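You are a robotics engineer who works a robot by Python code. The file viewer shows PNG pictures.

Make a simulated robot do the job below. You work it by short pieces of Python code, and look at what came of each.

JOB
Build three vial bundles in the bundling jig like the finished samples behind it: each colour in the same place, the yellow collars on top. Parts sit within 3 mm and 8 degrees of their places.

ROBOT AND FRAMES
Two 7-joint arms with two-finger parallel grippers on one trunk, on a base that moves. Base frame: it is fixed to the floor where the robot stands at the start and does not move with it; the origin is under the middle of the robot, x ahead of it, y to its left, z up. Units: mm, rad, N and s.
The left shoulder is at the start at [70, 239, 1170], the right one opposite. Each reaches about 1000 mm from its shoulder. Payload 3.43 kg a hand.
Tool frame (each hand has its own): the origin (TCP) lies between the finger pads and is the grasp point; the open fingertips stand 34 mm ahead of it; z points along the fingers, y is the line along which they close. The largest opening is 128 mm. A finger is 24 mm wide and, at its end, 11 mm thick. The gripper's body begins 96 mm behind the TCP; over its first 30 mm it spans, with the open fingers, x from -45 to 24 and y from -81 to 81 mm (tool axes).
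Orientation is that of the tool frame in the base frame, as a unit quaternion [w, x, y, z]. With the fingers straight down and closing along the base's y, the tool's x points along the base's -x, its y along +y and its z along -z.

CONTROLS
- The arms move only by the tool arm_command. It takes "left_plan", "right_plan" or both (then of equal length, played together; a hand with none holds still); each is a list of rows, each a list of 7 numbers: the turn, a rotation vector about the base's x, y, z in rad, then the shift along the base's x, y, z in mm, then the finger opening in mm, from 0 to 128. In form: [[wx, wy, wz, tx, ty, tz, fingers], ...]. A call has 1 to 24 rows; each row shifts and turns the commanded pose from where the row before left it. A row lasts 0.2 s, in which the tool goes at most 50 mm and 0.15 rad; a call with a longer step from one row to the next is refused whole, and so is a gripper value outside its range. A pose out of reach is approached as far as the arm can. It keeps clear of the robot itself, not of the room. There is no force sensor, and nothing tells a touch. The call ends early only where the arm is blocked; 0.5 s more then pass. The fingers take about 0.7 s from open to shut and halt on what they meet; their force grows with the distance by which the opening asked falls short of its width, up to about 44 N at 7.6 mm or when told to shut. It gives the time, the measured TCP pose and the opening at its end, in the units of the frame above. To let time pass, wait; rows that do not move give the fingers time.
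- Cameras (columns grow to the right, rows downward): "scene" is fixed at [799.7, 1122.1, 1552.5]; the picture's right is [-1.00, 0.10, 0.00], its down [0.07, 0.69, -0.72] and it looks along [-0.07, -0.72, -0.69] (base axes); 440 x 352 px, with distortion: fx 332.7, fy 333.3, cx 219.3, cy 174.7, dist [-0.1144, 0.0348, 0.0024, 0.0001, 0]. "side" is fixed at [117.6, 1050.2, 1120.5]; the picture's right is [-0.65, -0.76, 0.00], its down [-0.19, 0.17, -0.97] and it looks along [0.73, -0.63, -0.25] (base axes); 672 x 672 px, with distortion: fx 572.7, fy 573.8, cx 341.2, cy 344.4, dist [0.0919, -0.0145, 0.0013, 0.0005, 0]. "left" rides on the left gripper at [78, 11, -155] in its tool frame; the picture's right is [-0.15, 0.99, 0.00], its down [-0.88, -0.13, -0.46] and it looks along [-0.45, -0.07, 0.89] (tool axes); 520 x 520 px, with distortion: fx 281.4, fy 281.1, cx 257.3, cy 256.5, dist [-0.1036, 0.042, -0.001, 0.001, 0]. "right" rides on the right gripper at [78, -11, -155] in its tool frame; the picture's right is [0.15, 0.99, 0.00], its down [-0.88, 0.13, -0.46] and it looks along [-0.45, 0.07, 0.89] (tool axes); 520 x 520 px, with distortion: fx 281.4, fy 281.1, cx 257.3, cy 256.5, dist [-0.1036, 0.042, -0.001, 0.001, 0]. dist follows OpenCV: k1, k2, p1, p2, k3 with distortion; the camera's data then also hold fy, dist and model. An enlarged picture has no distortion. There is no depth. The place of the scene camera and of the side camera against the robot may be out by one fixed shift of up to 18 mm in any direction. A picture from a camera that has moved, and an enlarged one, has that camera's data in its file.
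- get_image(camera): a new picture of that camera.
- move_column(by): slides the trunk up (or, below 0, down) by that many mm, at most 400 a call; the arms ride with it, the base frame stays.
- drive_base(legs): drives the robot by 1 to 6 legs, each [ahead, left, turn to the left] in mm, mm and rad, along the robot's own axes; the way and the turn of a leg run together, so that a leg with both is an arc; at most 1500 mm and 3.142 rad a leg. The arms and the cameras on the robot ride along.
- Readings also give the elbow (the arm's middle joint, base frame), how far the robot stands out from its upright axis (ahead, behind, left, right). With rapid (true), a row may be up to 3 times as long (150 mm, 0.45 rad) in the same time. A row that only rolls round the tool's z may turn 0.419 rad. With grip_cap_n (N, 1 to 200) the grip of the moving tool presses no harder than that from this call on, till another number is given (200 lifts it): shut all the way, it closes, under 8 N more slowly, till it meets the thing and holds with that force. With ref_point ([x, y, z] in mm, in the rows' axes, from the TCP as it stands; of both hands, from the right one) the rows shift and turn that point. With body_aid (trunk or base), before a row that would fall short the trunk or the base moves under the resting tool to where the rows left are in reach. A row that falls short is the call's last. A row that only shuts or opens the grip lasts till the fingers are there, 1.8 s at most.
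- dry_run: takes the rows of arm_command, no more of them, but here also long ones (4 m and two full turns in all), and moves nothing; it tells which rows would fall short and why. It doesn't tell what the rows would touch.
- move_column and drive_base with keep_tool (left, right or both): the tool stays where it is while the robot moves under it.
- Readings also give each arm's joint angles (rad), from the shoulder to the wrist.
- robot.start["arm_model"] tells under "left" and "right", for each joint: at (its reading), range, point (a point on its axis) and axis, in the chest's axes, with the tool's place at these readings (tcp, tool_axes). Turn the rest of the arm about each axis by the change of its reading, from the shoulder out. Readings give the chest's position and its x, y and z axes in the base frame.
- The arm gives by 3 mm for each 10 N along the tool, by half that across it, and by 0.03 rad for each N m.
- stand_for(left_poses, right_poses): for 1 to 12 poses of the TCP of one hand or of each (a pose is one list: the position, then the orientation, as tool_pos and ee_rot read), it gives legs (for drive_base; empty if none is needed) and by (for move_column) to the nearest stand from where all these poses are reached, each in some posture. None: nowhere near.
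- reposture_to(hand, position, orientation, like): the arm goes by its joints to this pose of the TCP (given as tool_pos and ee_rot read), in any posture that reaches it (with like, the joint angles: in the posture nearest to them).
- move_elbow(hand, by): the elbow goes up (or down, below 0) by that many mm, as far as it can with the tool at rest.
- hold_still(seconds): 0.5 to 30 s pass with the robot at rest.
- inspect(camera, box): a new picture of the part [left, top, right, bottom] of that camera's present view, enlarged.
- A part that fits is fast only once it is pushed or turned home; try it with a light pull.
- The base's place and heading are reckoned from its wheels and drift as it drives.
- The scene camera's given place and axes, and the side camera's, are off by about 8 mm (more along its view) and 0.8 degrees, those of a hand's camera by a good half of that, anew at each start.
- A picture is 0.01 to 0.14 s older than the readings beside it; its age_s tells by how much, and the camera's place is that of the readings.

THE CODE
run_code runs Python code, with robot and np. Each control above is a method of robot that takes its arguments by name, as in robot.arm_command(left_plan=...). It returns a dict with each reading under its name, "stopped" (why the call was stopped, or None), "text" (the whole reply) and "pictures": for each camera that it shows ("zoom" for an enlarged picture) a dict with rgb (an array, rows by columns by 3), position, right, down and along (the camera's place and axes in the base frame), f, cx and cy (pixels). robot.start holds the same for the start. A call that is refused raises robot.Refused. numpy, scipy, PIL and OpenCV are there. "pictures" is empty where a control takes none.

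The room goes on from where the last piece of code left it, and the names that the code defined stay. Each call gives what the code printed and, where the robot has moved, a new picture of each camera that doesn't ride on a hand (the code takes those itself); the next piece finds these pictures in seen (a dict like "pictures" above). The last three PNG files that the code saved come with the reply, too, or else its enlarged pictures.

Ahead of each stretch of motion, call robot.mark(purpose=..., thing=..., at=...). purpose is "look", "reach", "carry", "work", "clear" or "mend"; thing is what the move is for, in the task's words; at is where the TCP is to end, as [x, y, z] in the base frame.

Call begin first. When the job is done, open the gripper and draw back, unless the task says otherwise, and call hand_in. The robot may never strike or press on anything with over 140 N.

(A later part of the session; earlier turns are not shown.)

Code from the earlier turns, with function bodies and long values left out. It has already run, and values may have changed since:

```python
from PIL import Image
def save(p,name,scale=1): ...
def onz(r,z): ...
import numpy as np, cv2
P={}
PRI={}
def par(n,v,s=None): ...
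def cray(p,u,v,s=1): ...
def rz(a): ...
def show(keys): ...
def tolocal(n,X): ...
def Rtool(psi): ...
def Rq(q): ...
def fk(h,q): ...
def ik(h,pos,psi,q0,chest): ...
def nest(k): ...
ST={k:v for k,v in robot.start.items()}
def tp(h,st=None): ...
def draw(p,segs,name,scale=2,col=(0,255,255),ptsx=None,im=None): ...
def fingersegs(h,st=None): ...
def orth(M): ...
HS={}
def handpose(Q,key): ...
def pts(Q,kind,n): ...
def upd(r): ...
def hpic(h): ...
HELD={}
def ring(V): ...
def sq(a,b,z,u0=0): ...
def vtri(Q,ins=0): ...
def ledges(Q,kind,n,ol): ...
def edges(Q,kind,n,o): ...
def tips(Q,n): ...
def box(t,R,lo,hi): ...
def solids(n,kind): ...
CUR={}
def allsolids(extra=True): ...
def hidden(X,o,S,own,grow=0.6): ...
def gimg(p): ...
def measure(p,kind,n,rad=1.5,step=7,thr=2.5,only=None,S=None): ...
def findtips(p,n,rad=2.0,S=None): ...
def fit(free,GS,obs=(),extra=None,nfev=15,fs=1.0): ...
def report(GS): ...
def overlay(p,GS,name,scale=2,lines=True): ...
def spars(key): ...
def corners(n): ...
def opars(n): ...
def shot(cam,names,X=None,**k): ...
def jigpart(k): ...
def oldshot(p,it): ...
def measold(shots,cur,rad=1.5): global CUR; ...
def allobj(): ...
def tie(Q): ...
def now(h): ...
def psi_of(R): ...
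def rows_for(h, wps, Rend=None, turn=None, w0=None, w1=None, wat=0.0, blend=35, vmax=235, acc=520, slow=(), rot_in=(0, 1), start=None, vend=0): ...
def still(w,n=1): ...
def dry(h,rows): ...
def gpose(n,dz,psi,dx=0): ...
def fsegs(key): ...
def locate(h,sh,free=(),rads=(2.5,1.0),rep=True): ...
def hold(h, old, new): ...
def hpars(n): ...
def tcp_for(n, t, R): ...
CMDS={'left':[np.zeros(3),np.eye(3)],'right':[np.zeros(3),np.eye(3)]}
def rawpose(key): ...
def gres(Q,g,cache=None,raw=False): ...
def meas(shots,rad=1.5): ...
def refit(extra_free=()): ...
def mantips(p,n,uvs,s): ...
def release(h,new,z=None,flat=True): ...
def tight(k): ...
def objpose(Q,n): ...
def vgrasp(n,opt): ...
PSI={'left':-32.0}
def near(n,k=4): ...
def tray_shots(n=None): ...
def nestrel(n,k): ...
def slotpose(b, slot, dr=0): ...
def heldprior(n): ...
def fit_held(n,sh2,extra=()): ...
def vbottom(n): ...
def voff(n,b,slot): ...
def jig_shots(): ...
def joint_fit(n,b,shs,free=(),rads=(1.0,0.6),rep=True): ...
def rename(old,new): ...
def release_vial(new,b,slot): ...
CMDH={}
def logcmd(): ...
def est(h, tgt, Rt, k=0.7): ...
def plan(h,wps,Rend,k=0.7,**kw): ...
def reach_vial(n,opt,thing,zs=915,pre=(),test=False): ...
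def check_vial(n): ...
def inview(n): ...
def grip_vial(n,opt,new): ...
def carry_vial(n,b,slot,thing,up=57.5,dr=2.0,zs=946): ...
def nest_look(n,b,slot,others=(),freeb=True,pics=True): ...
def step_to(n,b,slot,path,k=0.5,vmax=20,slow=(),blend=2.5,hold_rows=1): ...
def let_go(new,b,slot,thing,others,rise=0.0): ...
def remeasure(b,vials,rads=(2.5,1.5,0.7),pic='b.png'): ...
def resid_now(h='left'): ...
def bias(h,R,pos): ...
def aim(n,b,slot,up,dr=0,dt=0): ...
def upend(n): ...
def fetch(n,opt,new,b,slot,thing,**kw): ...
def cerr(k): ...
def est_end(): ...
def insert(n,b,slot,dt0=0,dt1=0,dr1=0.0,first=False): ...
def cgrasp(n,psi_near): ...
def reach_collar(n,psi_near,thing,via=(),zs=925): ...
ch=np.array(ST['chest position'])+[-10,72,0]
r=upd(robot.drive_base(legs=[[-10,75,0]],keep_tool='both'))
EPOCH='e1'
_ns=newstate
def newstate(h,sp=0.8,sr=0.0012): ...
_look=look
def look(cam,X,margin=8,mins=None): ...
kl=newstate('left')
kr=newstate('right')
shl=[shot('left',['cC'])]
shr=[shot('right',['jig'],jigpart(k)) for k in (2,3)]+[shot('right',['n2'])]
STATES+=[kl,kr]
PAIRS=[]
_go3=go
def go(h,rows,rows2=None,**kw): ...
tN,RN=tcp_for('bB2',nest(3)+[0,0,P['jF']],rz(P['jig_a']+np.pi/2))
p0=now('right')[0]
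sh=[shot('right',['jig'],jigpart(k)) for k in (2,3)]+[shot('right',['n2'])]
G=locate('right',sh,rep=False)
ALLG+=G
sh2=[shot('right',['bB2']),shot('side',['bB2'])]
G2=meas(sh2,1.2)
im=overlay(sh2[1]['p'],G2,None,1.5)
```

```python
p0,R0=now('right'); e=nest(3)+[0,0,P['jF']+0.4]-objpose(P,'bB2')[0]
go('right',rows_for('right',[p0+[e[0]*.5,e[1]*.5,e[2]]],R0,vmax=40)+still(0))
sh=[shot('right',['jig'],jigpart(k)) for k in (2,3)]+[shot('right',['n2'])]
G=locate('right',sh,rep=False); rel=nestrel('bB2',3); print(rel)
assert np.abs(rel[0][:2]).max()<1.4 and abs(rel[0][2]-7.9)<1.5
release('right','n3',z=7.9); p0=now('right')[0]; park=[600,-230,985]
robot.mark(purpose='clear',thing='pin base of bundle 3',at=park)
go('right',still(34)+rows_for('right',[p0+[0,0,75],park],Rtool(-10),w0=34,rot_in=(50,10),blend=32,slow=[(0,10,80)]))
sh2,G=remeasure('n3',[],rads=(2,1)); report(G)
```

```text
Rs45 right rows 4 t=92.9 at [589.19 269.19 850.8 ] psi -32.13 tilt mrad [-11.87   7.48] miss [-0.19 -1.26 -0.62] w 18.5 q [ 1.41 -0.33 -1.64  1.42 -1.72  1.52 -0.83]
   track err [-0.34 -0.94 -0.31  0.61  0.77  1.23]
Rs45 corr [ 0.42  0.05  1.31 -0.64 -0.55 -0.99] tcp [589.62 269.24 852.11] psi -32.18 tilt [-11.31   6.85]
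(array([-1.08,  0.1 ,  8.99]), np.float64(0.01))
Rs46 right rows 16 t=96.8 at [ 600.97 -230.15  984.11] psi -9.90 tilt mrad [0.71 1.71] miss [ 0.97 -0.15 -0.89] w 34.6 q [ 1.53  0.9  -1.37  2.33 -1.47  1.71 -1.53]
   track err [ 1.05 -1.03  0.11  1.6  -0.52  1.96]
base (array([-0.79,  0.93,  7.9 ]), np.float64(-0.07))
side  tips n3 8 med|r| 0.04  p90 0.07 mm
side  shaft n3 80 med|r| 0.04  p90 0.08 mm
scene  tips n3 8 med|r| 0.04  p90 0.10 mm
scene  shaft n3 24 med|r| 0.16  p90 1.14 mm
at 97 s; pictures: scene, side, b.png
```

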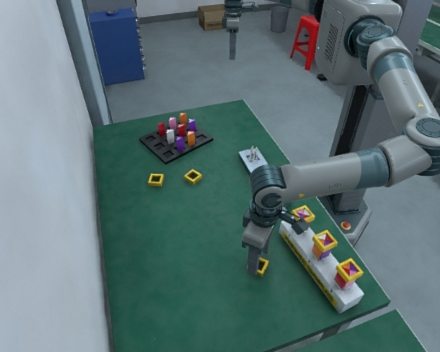

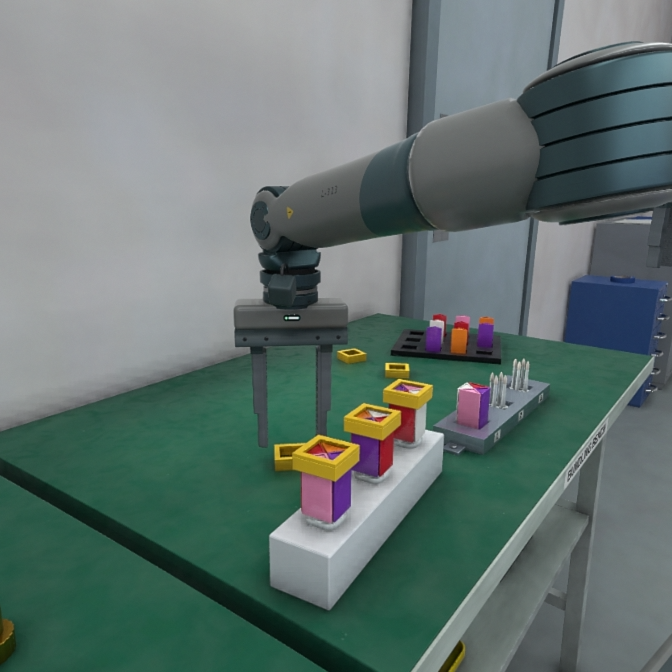

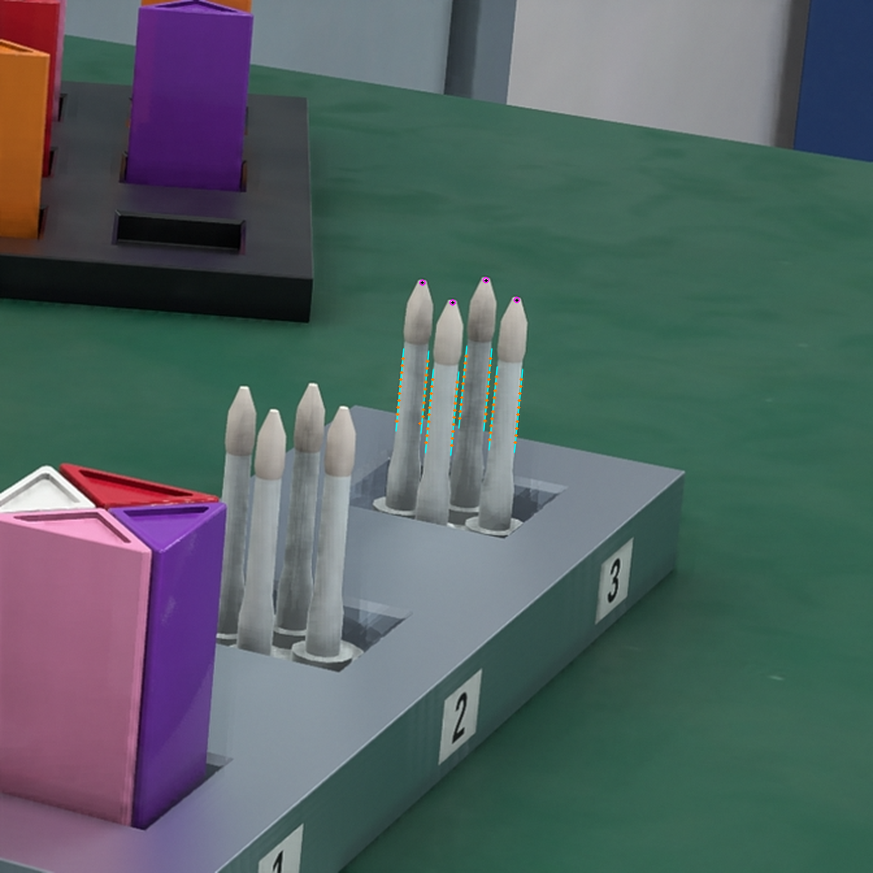

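```python
print([tolocal('cC',onz(cray(shl[0]['p'],340,442,1.2),P['zt']+z)) for z in (0,1,2,3)])
newstate('left'); logcmd(); sh=[shot('left',['cC'])]; G=locate('left',sh)
def grip_collar(n,psi_near,new):
    t,Rg,psi=cgrasp(n,psi_near); p0=est('left',t,Rg,0.4)[0]
    robot.mark(purpose='reach',thing='yellow collar',at=t.round(1).tolist())
    go('left',plan('left',[[t[0],t[1],p0[2]-8],t],Rg,k=0.4,w1=52,vmax=60,blend=5,rot_in=(0,12))+still(0),grip_cap_n=25)
    assert 40<ST['left_gripper_width']<43.5,'odd grip'
    k=CUR['left']; hold('left',n,new); sh2=[shot('left',[new])]
    par(new+'_y',0.15,0.3); par(new+'_a',np.pi/2*round(P[new+'_a']/(np.pi/2)),0.01)
    for rad in (2.5,1.2,0.6): G2=meas(sh2,rad); fit(hpars(new),G2)
    report(G2); print(new,np.array([P[a] for a in hpars(new)])*[1,1,1,57.3,1e3,1e3]); overlay(sh2[0]['p'],G2,'c.png',1.2)
def bundle_top(vials):
    C=np.mean([objpose(P,v)[0] for v in vials],0); C[2]=P['zt']+70.3
    a=np.mean([(P[v+'_a']-P['jig_a']+np.pi/4)%(np.pi/2)-np.pi/4 for v in vials]); return C,P['jig_a']+a
SEAT=lambda: P['cH']-P['lip']
def caim(n,vials,up,psi_near,shift=(0,0,0)):
    C,a=bundle_top(vials); t=C+[0,0,up-SEAT()]+np.array(shift)
    best=min((tcp_for(n,t,rz(a+i*np.pi/2)) for i in range(4)),key=lambda w:abs((psi_of(w[1])-psi_near+180)%360-180)); return best
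def carry_collar(n,vials,psi_near,thing,via=(),zs=925):
    H,RN=caim(n,vials,SEAT()+5,psi_near); p0=est('left',H,RN,1.0)[0]; psi=psi_of(RN)
    robot.mark(purpose='carry',thing=thing,at=(H-[0,0,SEAT()+5]).round(1).tolist())
    go('left',plan('left',[[p0[0],p0[1],zs-25]]+list(via)+[[H[0],H[1],zs],H],RN,k=1.0,turn=psi-PSI['left'],rot_in=(30,20),blend=[45]+[70]*len(via)+[22],slow=[(0,8,80),(-14,0,45)])); PSI['left']=psi
def coff(n,vials):
    C,a=bundle_top(vials); t,R=objpose(P,n); d=rz(-P['jig_a'])@(t-C); d[2]+=SEAT()
    print(n,'vs bundle (u,v,up)',d,'yaw %.2f'%((np.degrees(np.arctan2(R[1,0],R[0,0])-a)+45)%90-45),'tilt mrad',R[:2,2]*1e3); return d
def collar_look(n,vials,freev=True):
    sh=jig_shots(); locate('left',sh,rep=False); names=[n]+list(vials); sh2=[shot(c,names) for c in ('left','side','scene')]
    for v in vials:
        for a,s in zip(hpars(v),(0.6,0.6,0.3,0.02,0.01,0.01)): PRI[a]=(P[a],s)
    G=joint_fit(n,None,sh+sh2,sum([hpars(v) for v in vials],[]) if freev else [],rads=(1.2,0.6),rep=False); ALLG.extend([g for g in G if g['n']=='jig']); STATES.append(CUR['left'])
    report([g for g in G if g['n']==n]); coff(n,vials); print('bundle top in jig frame',tolocal('jig',bundle_top(vials)[0]))
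    overlay(sh2[0]['p'],G,'a.png',1.5); overlay(sh2[1]['p'],G,'b.png',1.3); return sh2,G
B1=['w1b','w1r','w1f','w1l']
grip_collar('cC',-33,'k1')
carry_collar('k1',B1,13,'yellow collar for bundle 1',via=[[640,570,925]])
sh2,G=collar_look('k1',B1)
```

```text
[array([ 0.76, 18.44,  0.  ]), array([ 0.7 , 18.02,  1.  ]), array([ 0.64, 17.59,  2.  ]), array([ 0.58, 17.16,  3.  ])]
left Ls47 collar cC 374 med|r| 0.05  p90 0.09 mm
Ls47 corr [ 0.16  0.53  0.67  0.13 -0.1  -1.24] tcp [646.55 678.71 841.69] psi -33.38 tilt [-0.35  3.78]
Ls48 left rows 4 t=98.5 at [644.29 681.36 817.14] psi -33.29 tilt mrad [-3.11  0.19] miss [-0.71 -0.09 -1.42] w 41.5 q [ 1.1   1.42 -1.34  1.45  1.53 -1.33 -0.56]
   track err [-0.7  -0.25 -1.56 -0.04  3.36  5.65]
{'k1_x': 0.62, 'k1_y': 0.55, 'k1_z': -35.05, 'k1_a': -90.33, 'k1_p': 0.0, 'k1_q': 0.0}
left Ls48 collar k1 327 med|r| 0.04  p90 0.07 mm
k1 [  0.21   0.13 -35.24 -90.     3.49   5.2 ]
Ls49 left rows 11 t=101.3 at [549.35 444.32 894.6 ] psi 13.36 tilt mrad [-2.57 -4.69] miss [ 1.26 -1.8   3.46] w 41.5 q [ 1.1   1.5  -1.22  2.29  1.47 -1.5   1.02]
   track err [ 0.56 -2.05  1.9   0.94  0.37  2.04]
Ls49 corr [ 0.21  1.65 -1.01 -0.99  0.06 -1.23] tcp [549.56 445.97 893.59] psi 13.29 tilt [-2.64 -5.67]
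Ls49 corr [ 0.28  1.55 -0.75  0.09  1.3  -1.06] tcp [549.63 445.87 893.85] tilt [-3.88 -4.6 ]
k1 [  0.33   0.22 -35.24 -89.95   8.37   7.33] sd [0.05 0.03 0.1  0.07 1.73 1.98]
left Ls49 collar k1 292 med|r| 0.03  p90 0.07 mm
side  collar k1 89 med|r| 0.08  p90 0.18 mm
scene  collar k1 47 med|r| 0.11  p90 0.29 mm
k1 vs bundle (u,v,up) [-0.7  -1.   17.78] yaw 0.05 tilt mrad [-2.57 -4.47]
bundle top in jig frame [90.9 -0.  70.3]
at 101 s; pictures: scene, side, c.png, a.png, b.png
```

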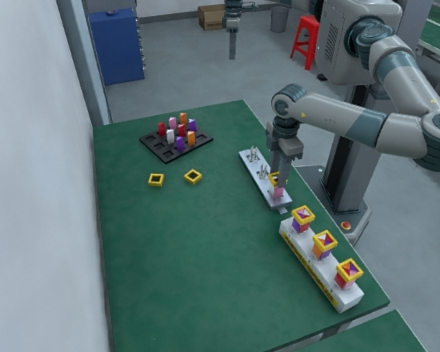

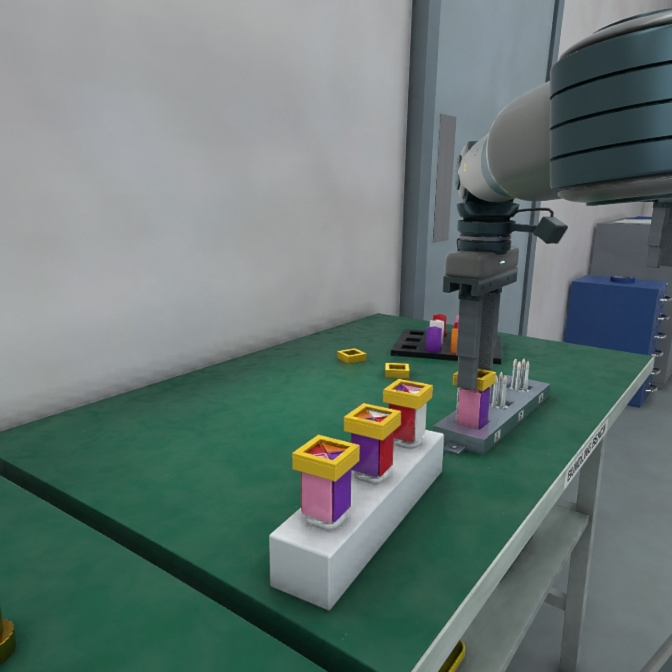

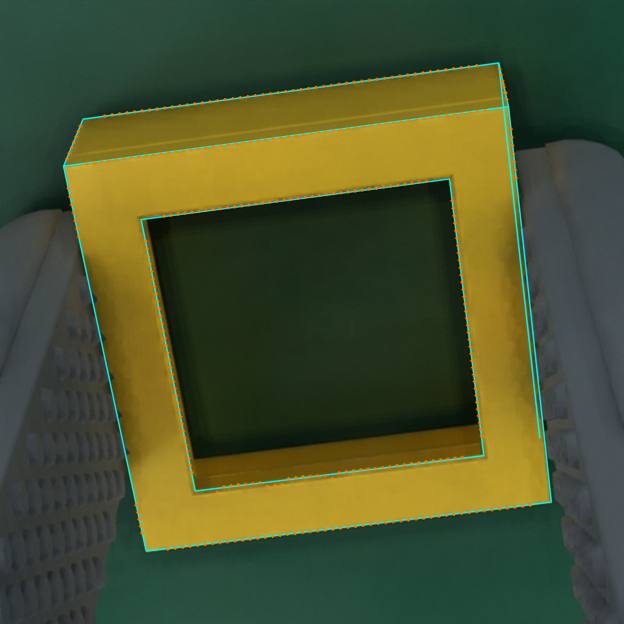

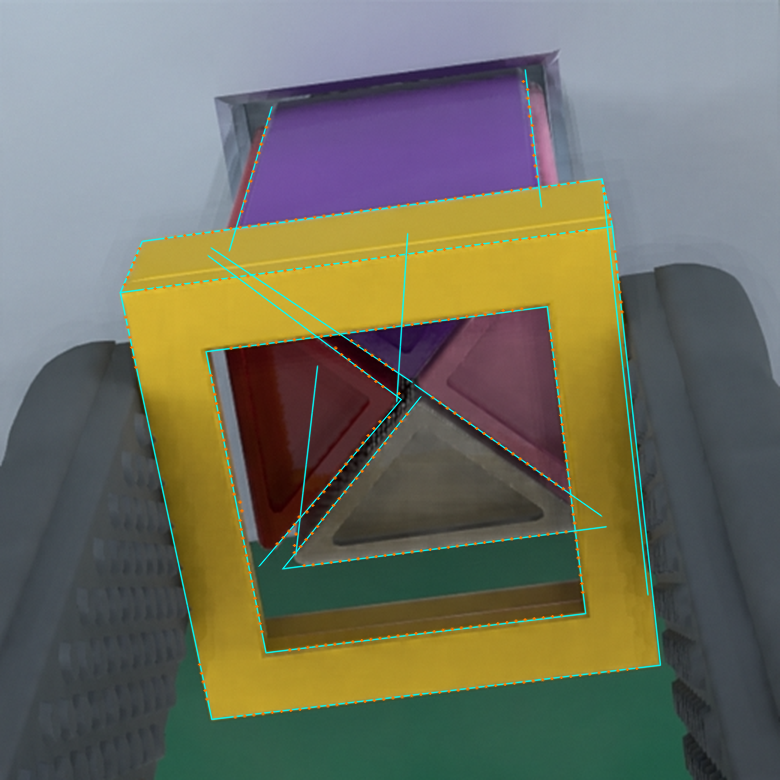

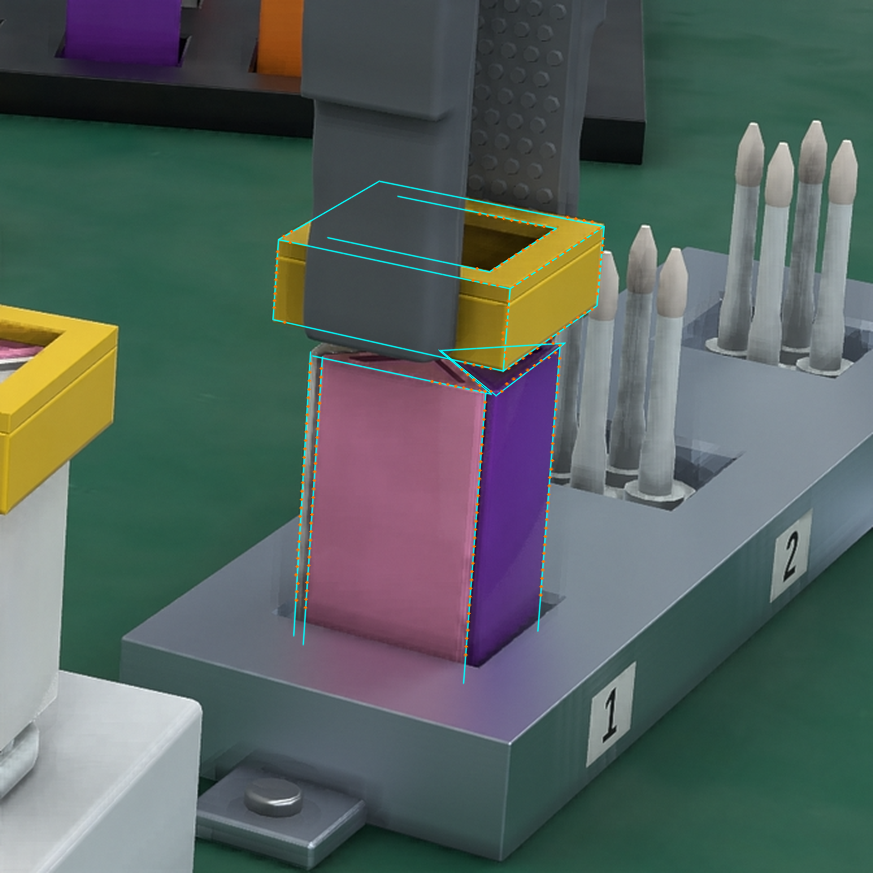

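```python
def collar_to(n,vials,ups,psi,k=0.0,vmax=16,shift=(0,0,0),slow=()):
    W=[caim(n,vials,u,psi,shift) for u in ups]
    go('left',plan('left',[w[0] for w in W],W[-1][1],k=k,vmax=vmax,blend=2,slow=slow,rot_in=(0,ups[0]-ups[-1]))+still(0))
collar_to('k1',B1,[SEAT()+3.5,SEAT()+1.2],13,k=0.2)
sh2,G=collar_look('k1',B1)
```

```text
Ls50 left rows 3 t=102.1 at [547.1  446.42 889.54] psi 13.37 tilt mrad [-2.25 -3.37] miss [-1.52 -0.04  0.66] w 41.5 q [ 1.09  1.5  -1.23  2.29  1.46 -1.49  1.02]
   track err [-0.68 -0.55  1.8   6.68 -2.58  2.83]
Ls50 corr [ 1.09  0.61 -0.54 -2.25 -0.68 -1.14] tcp [548.19 447.04 888.99] psi 13.30 tilt [-1.57 -5.62]
Ls50 corr [ 1.06  0.54 -0.42 -1.6  -0.67 -0.98] tcp [548.15 446.97 889.11] tilt [-1.58 -4.97]
k1 [  0.31   0.26 -35.23 -89.92   7.83   9.79] sd [0.05 0.03 0.1  0.07 1.75 1.93]
left Ls50 collar k1 295 med|r| 0.03  p90 0.07 mm
side  collar k1 89 med|r| 0.06  p90 0.18 mm
scene  collar k1 47 med|r| 0.09  p90 0.35 mm
k1 vs bundle (u,v,up) [ 0.76  0.14 13.05] yaw 0.11 tilt mrad [-3.76 -6.36]
bundle top in jig frame [90.86 -0.01 70.3 ]
at 102 s; pictures: scene, side, a.png, b.png
```

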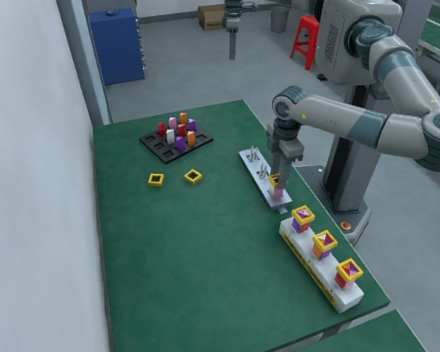

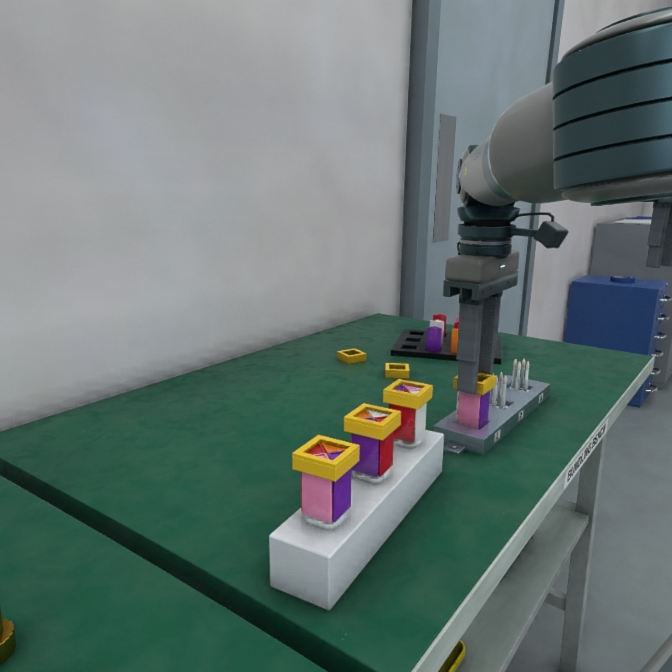

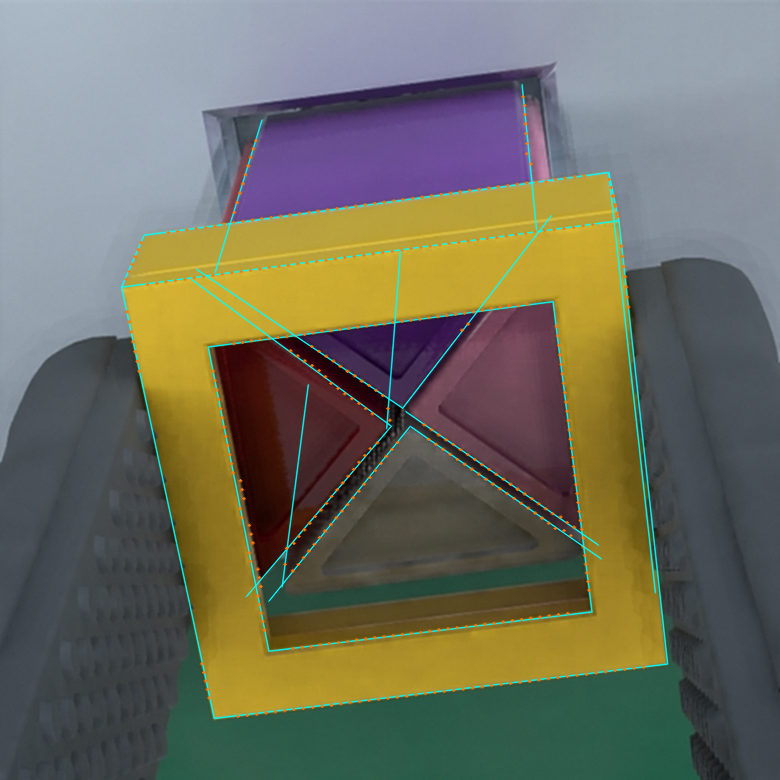

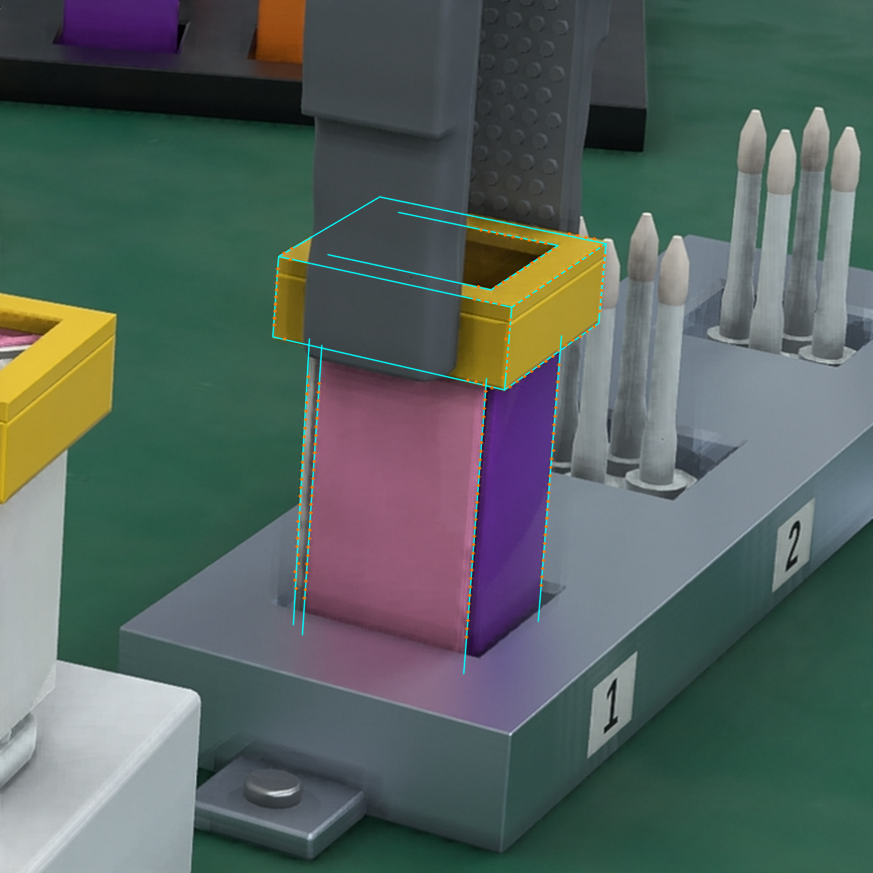

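```python
collar_to('k1',B1,[SEAT()+0.3,0.0],13,k=0.0,vmax=18)
sh2,G=collar_look('k1',B1); print(cerr(CUR['left'])[:3],cerr(STATES[-2])[:3])
```

```text
Ls51 left rows 5 t=103.1 at [548.42 446.43 875.15] psi 13.33 tilt mrad [ -9.28 -10.14] miss [-0.17 -0.06 -0.91] w 41.5 q [ 1.07  1.49 -1.24  2.28  1.44 -1.46  1.02]
   track err [ 0.2  -0.06  0.47  6.29  0.69  4.02]
Ls51 corr [ 0.47 -0.12  0.69 -2.74 -0.11  0.45] tcp [548.89 446.31 875.83] psi 13.35 tilt [ -9.16 -12.88]
Ls51 corr [ 0.45 -0.15  0.74 -2.45 -0.19  0.54] tcp [548.87 446.28 875.88] tilt [ -9.09 -12.59]
k1 [  0.27   0.   -35.15 -89.96   8.07  10.47] sd [0.05 0.08 0.09 0.05 1.46 1.43]
left Ls51 collar k1 306 med|r| 0.06  p90 0.16 mm
side  collar k1 89 med|r| 0.06  p90 0.17 mm
scene  collar k1 46 med|r| 0.16  p90 0.63 mm
k1 vs bundle (u,v,up) [-0.6   0.01 -0.1 ] yaw 0.20 tilt mrad [3.67 0.53]
bundle top in jig frame [90.92 -0.05 70.3 ]
[ 0.64 -0.21  1.2 ] [0.37 0.   1.38]
at 105 s; pictures: scene, side, a.png, b.png
```

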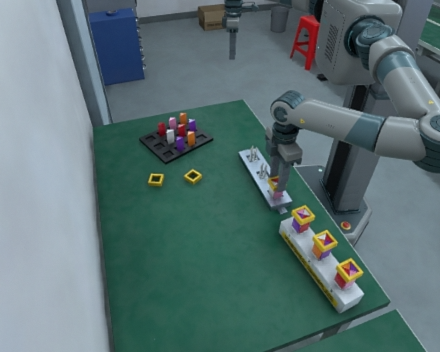

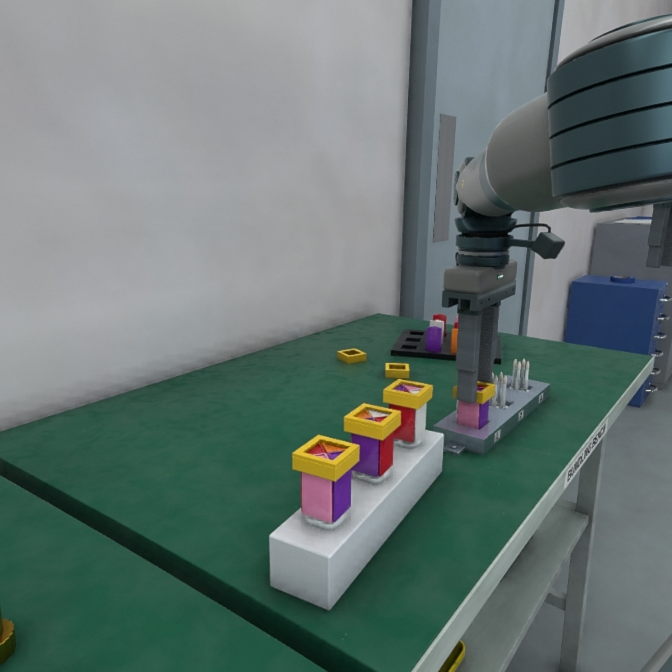

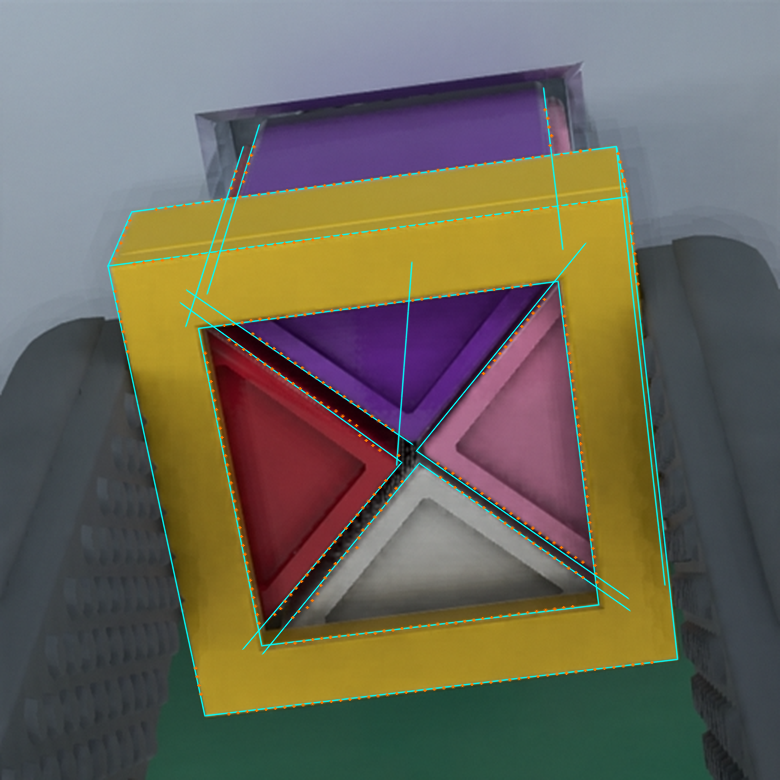

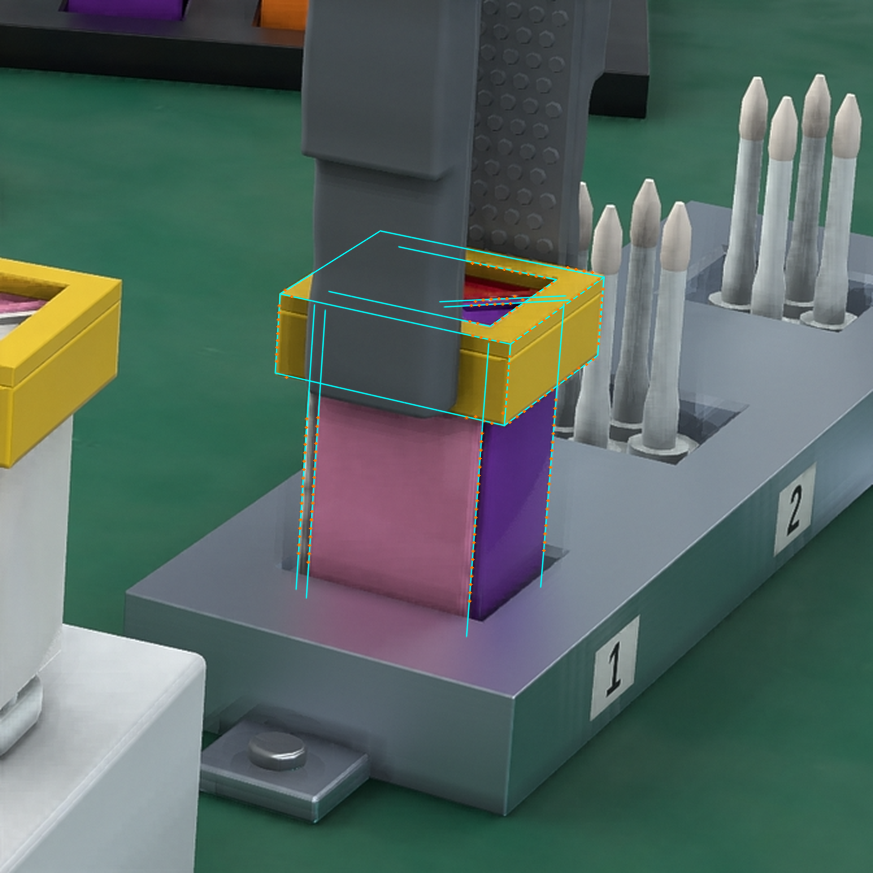

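```python
p0=now('left')[0]
robot.mark(purpose='work',thing='yellow collar of bundle 1',at=p0.round(1).tolist())
go('left',[[0,0,0,0,0,-1.5,0]]*3+still(0,2))
sh2,G=collar_look('k1',B1); print([round(P[v+'_z'],2) for v in B1],cerr(CUR['left'])[:3])
pressed=sh2
go('left',[[0,0,0,0,0,2.5,0]]*3+still(0,1))
sh2,G=collar_look('k1',B1); print([round(P[v+'_z'],2) for v in B1],cerr(CUR['left'])[:3])
X=np.array([nest(1)+[0,0,z] for z in (15,80)]); a=pressed[1]['p']; b=sh2[1]['p']
Image.fromarray(np.hstack([a['rgb'],b['rgb']]).astype(np.uint8)).save('c.png')
```

```text
Ls52 left rows 5 t=105.7 at [549.08 444.39 875.29] psi 13.43 tilt mrad [-4.92 -8.69] miss [ 0.22 -1.89  3.91] w 41.5 q [ 1.07  1.49 -1.24  2.28  1.44 -1.46  1.02]
   track err [ 0.86 -2.09  5.11  7.74 -3.64  5.88]
Ls52 corr [-0.31  1.45  0.28 -0.44 -0.01 -2.69] tcp [548.76 445.84 875.57] psi 13.27 tilt [-4.94 -9.12]
Ls52 corr [-0.32  1.38  0.45  0.38  0.34 -2.62] tcp [548.76 445.78 875.75] tilt [-5.29 -8.29]
k1 [  0.32   0.28 -35.1  -89.92  10.33  10.75] sd [0.04 0.03 0.09 0.07 1.8  1.95]
left Ls52 collar k1 307 med|r| 0.04  p90 0.07 mm
side  collar k1 89 med|r| 0.07  p90 0.37 mm
scene  collar k1 46 med|r| 0.14  p90 0.84 mm
k1 vs bundle (u,v,up) [-0.68 -0.09 -0.19] yaw -0.01 tilt mrad [-2.28 -4.55]
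bundle top in jig frame [90.93  0.04 70.3 ]
[70.33, 69.91, 69.66, 70.51] [ 0.54 -0.71  5.56]
Ls53 left rows 4 t=106.8 at [548.29 445.1  876.97] psi 13.34 tilt mrad [-12.72 -12.97] miss [-0.47 -0.67 -6.28] w 41.5 q [ 1.07  1.49 -1.24  2.28  1.45 -1.46  1.02]
   track err [ 0.06 -1.39 -0.71  3.46  4.14  4.22]
Ls53 corr [-0.64  0.64 -0.79 -1.79 -0.29 -0.54] tcp [547.65 445.74 876.18] psi 13.31 tilt [-12.44 -14.76]
Ls53 corr [-0.65  0.58 -0.62 -1.01 -0.06 -0.46] tcp [547.64 445.68 876.35] tilt [-12.66 -13.98]
k1 [  0.35   0.28 -35.18 -89.92  11.4   11.43] sd [0.05 0.03 0.1  0.07 1.8  1.94]
left Ls53 collar k1 313 med|r| 0.04  p90 0.07 mm
side  collar k1 89 med|r| 0.07  p90 0.29 mm
scene  collar k1 46 med|r| 0.13  p90 0.64 mm
k1 vs bundle (u,v,up) [-0.52  1.15  0.34] yaw -0.06 tilt mrad [4.22 0.22]
bundle top in jig frame [90.79  0.18 70.3 ]
[70.31, 69.87, 69.64, 70.55] [-0.59 -0.81 -1.33]
at 107 s; pictures: scene, side, a.png, b.png, c.png
```

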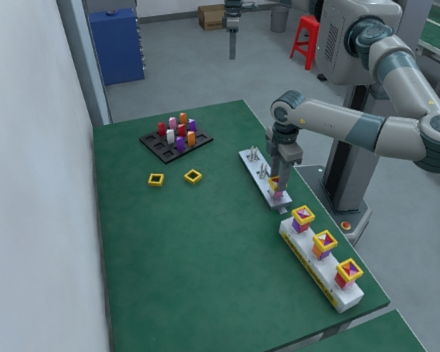

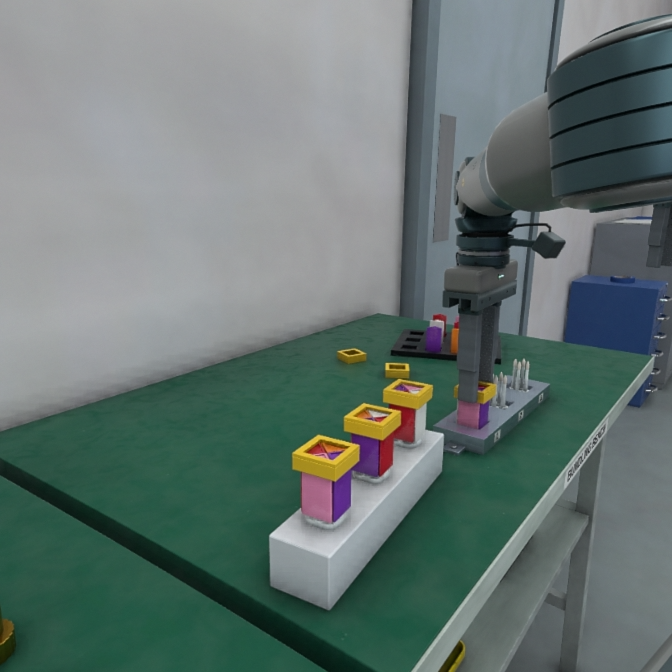

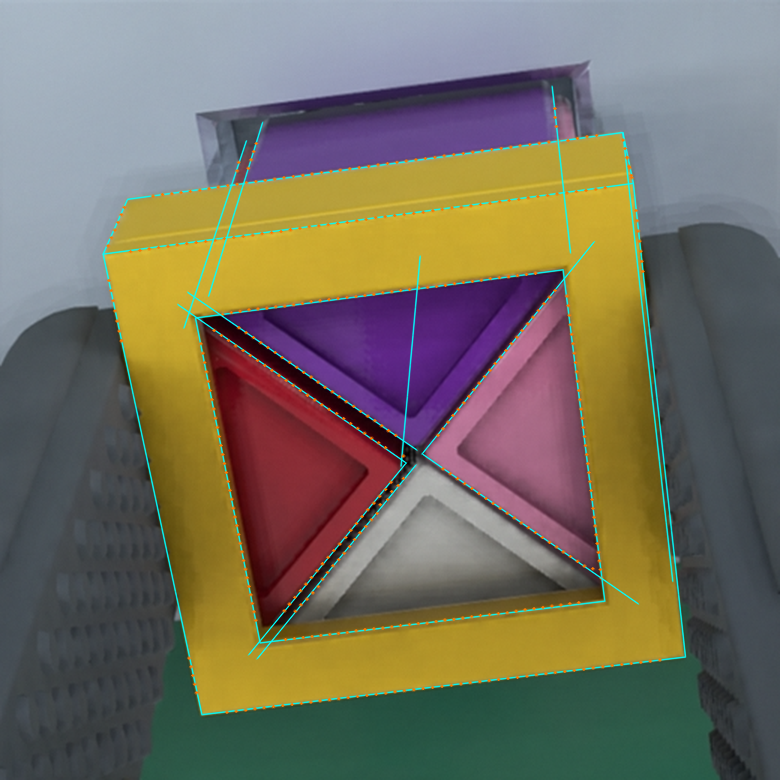

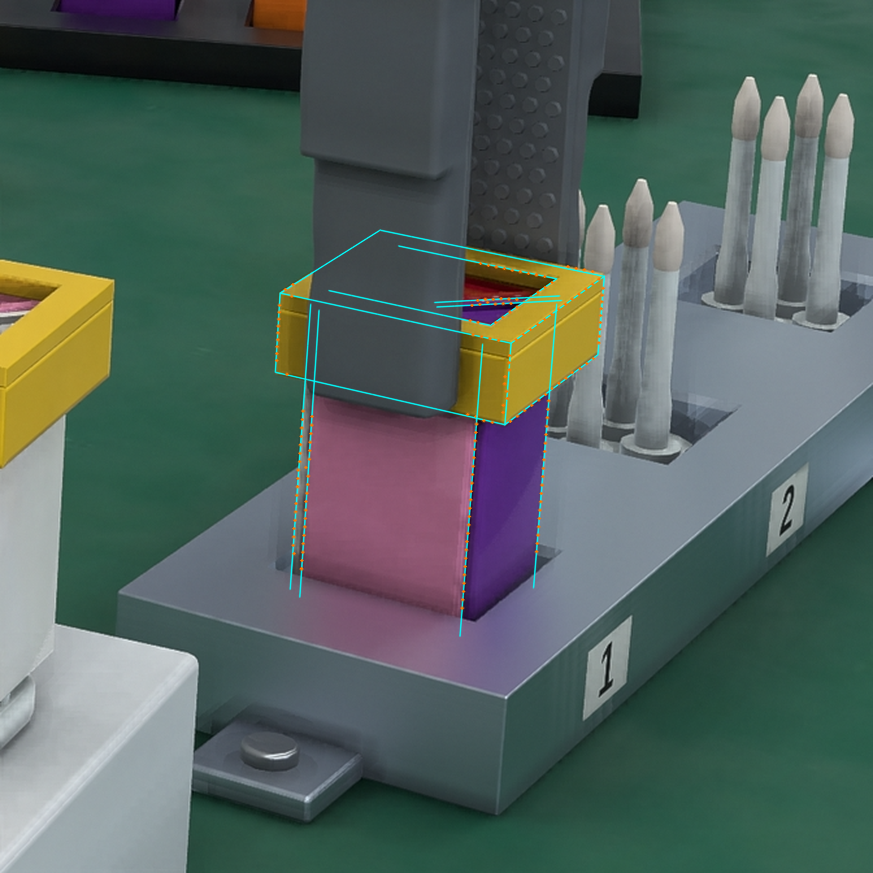

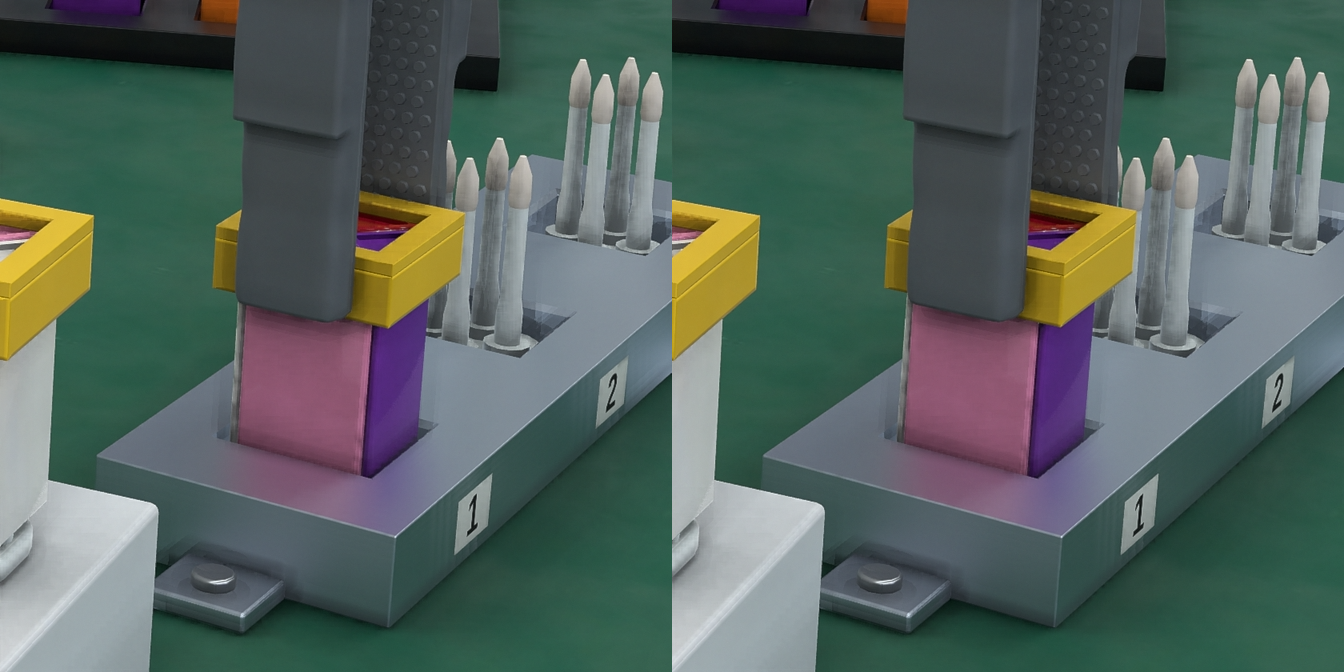

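```python
go('left',[[0,0,0,0.3,0.3,1.5,0]]*2+still(0,1))
for v in B1: PRI[v+'_z']=(P[v+'_z'],3)
sh=jig_shots(); locate('left',sh,rep=False); sh2=[shot(c,['k1']+B1) for c in ('left','side','scene')]
G=joint_fit('k1',None,sh+sh2,[],rads=(1.2,0.6),rep=False); coff('k1',B1); print(cerr(CUR['left'])[:3])
save(sh2[0]['p'],'a.png',1.5)
Image.fromarray(np.hstack([pressed[1]['p']['rgb'],sh2[1]['p']['rgb']]).astype(np.uint8)).save('c.png')
```

```text
Ls54 left rows 3 t=107.4 at [547.75 446.27 879.91] psi 13.43 tilt mrad [-10.95 -12.07] miss [-0.49 -0.02  0.56] w 41.5 q [ 1.07  1.49 -1.24  2.28  1.45 -1.47  1.02]
   track err [-1.08 -0.82 -0.77  4.37  2.4   5.8 ]
Ls54 corr [ 0.83  0.05 -0.25 -2.03 -0.31 -1.85] tcp [548.58 446.32 879.66] psi 13.32 tilt [-10.67 -14.08]
Ls54 corr [ 0.85 -0.03 -0.1  -1.25  0.13 -1.83] tcp [548.6  446.25 879.81] tilt [-11.11 -13.3 ]
k1 [  0.32   0.29 -35.07 -89.87  10.15  11.43] sd [0.04 0.03 0.09 0.07 1.79 1.91]
k1 vs bundle (u,v,up) [-0.15  0.06  3.91] yaw 0.00 tilt mrad [ 3.9  -0.18]
[-0.23 -0.84 -0.87]
at 107 s; pictures: scene, side, a.png, c.png
```

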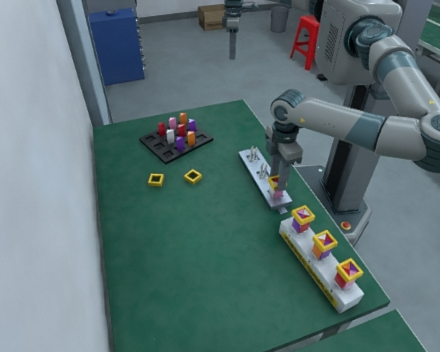

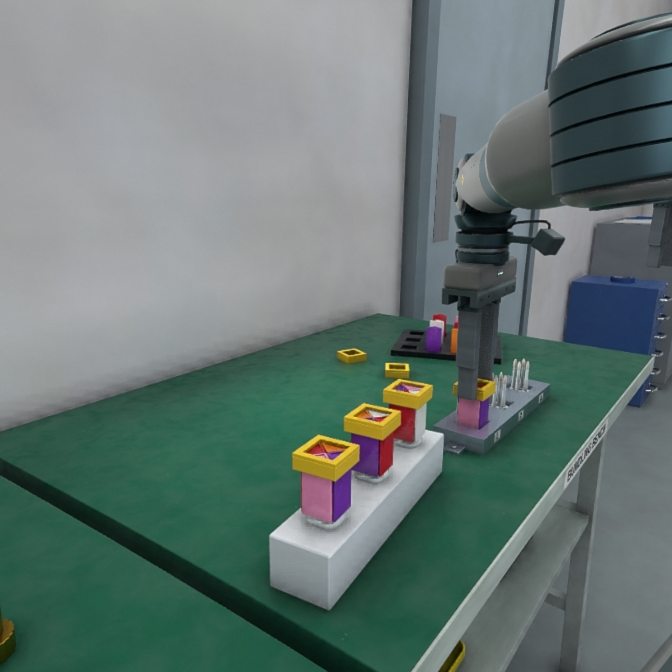

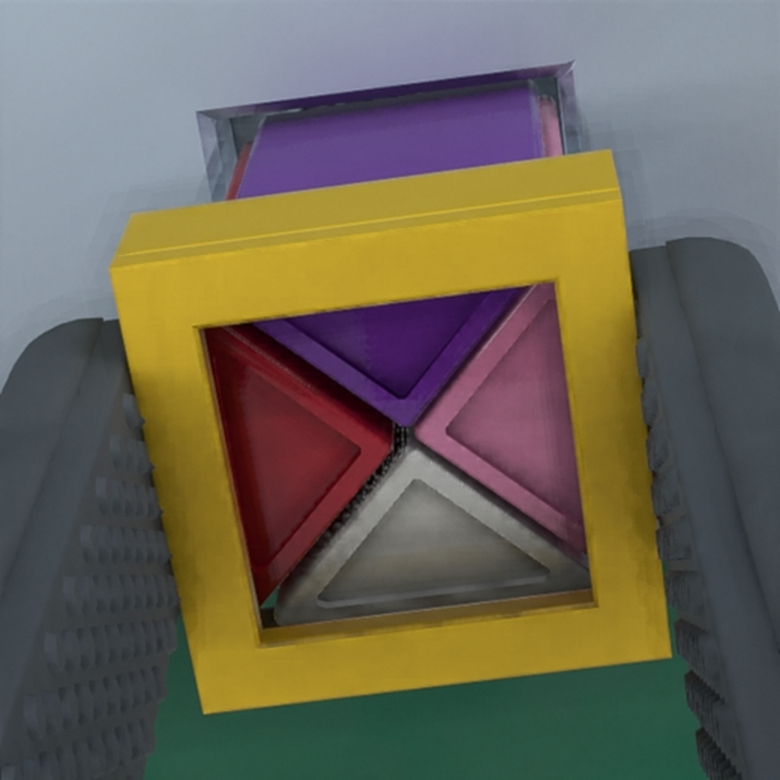

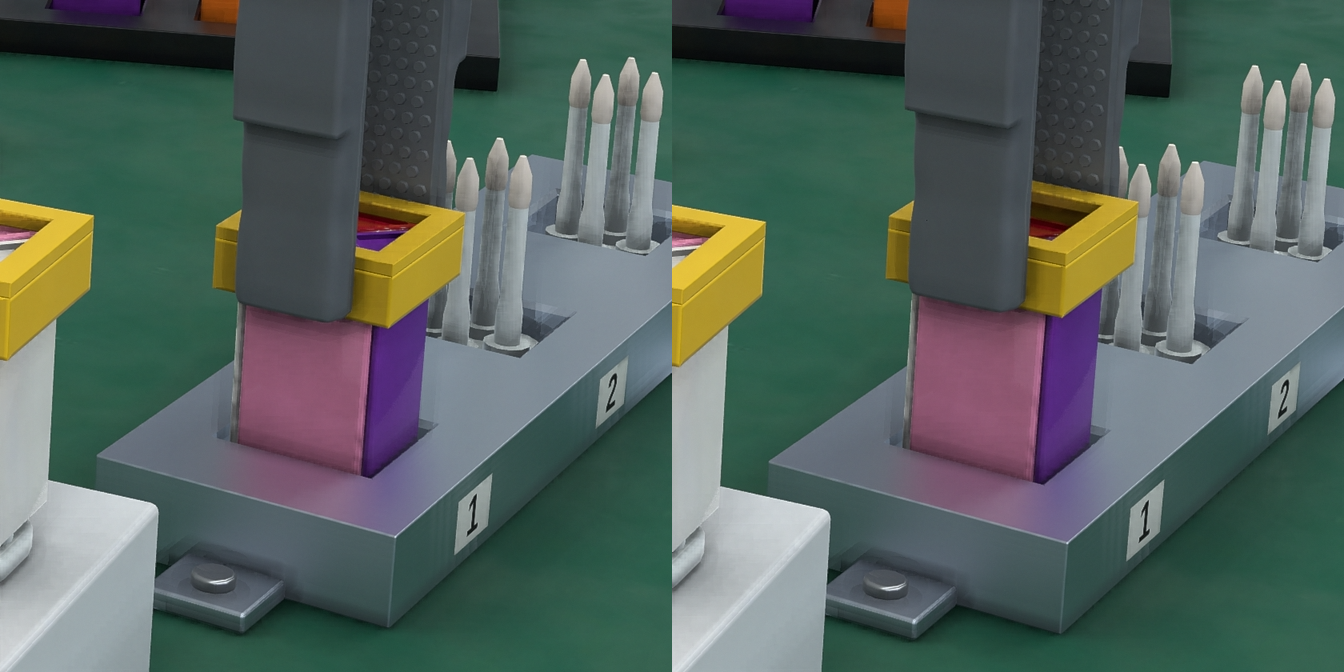

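```python
robot.mark(purpose='work',thing='yellow collar of bundle 1',at=(now('left')[0]-[0,0,4]).round(1).tolist())
go('left',[[0,0,0,0,0,d,0] for d in (3,4,3)]+still(0,1),grip_cap_n=40)
sh2,G=collar_look('k1',B1); print(cerr(CUR['left'])[:3])
```

```text
Ls55 left rows 4 t=108.4 at [549.41 445.86 889.38] psi 13.32 tilt mrad [-12.58 -13.09] miss [ 0.81 -0.39 -0.43] w 41.2 q [ 1.09  1.5  -1.22  2.28  1.48 -1.5   1.01]
   track err [ 0.59 -1.23 -1.3   3.34  4.    3.89]
Ls55 corr [-0.16  1.03  0.55 -2.11 -0.5  -0.  ] tcp [549.25 446.89 889.93] psi 13.32 tilt [-12.08 -15.19]
Ls55 corr [-0.15  0.94  0.75 -1.19  0.05  0.14] tcp [549.26 446.8  890.13] tilt [-12.63 -14.28]
k1 [  0.34   0.27 -35.16 -89.9   10.63  10.33] sd [0.05 0.03 0.1  0.07 1.78 1.94]
left Ls55 collar k1 299 med|r| 0.04  p90 0.08 mm
side  collar k1 89 med|r| 0.07  p90 0.21 mm
scene  collar k1 46 med|r| 0.08  p90 0.42 mm
k1 vs bundle (u,v,up) [ 0.18 -0.53 14.13] yaw 0.19 tilt mrad [4.69 1.77]
bundle top in jig frame [90.81  0.05 70.3 ]
[ 0.44 -0.29 -0.55]
at 108 s; pictures: scene, side, a.png, b.png
```

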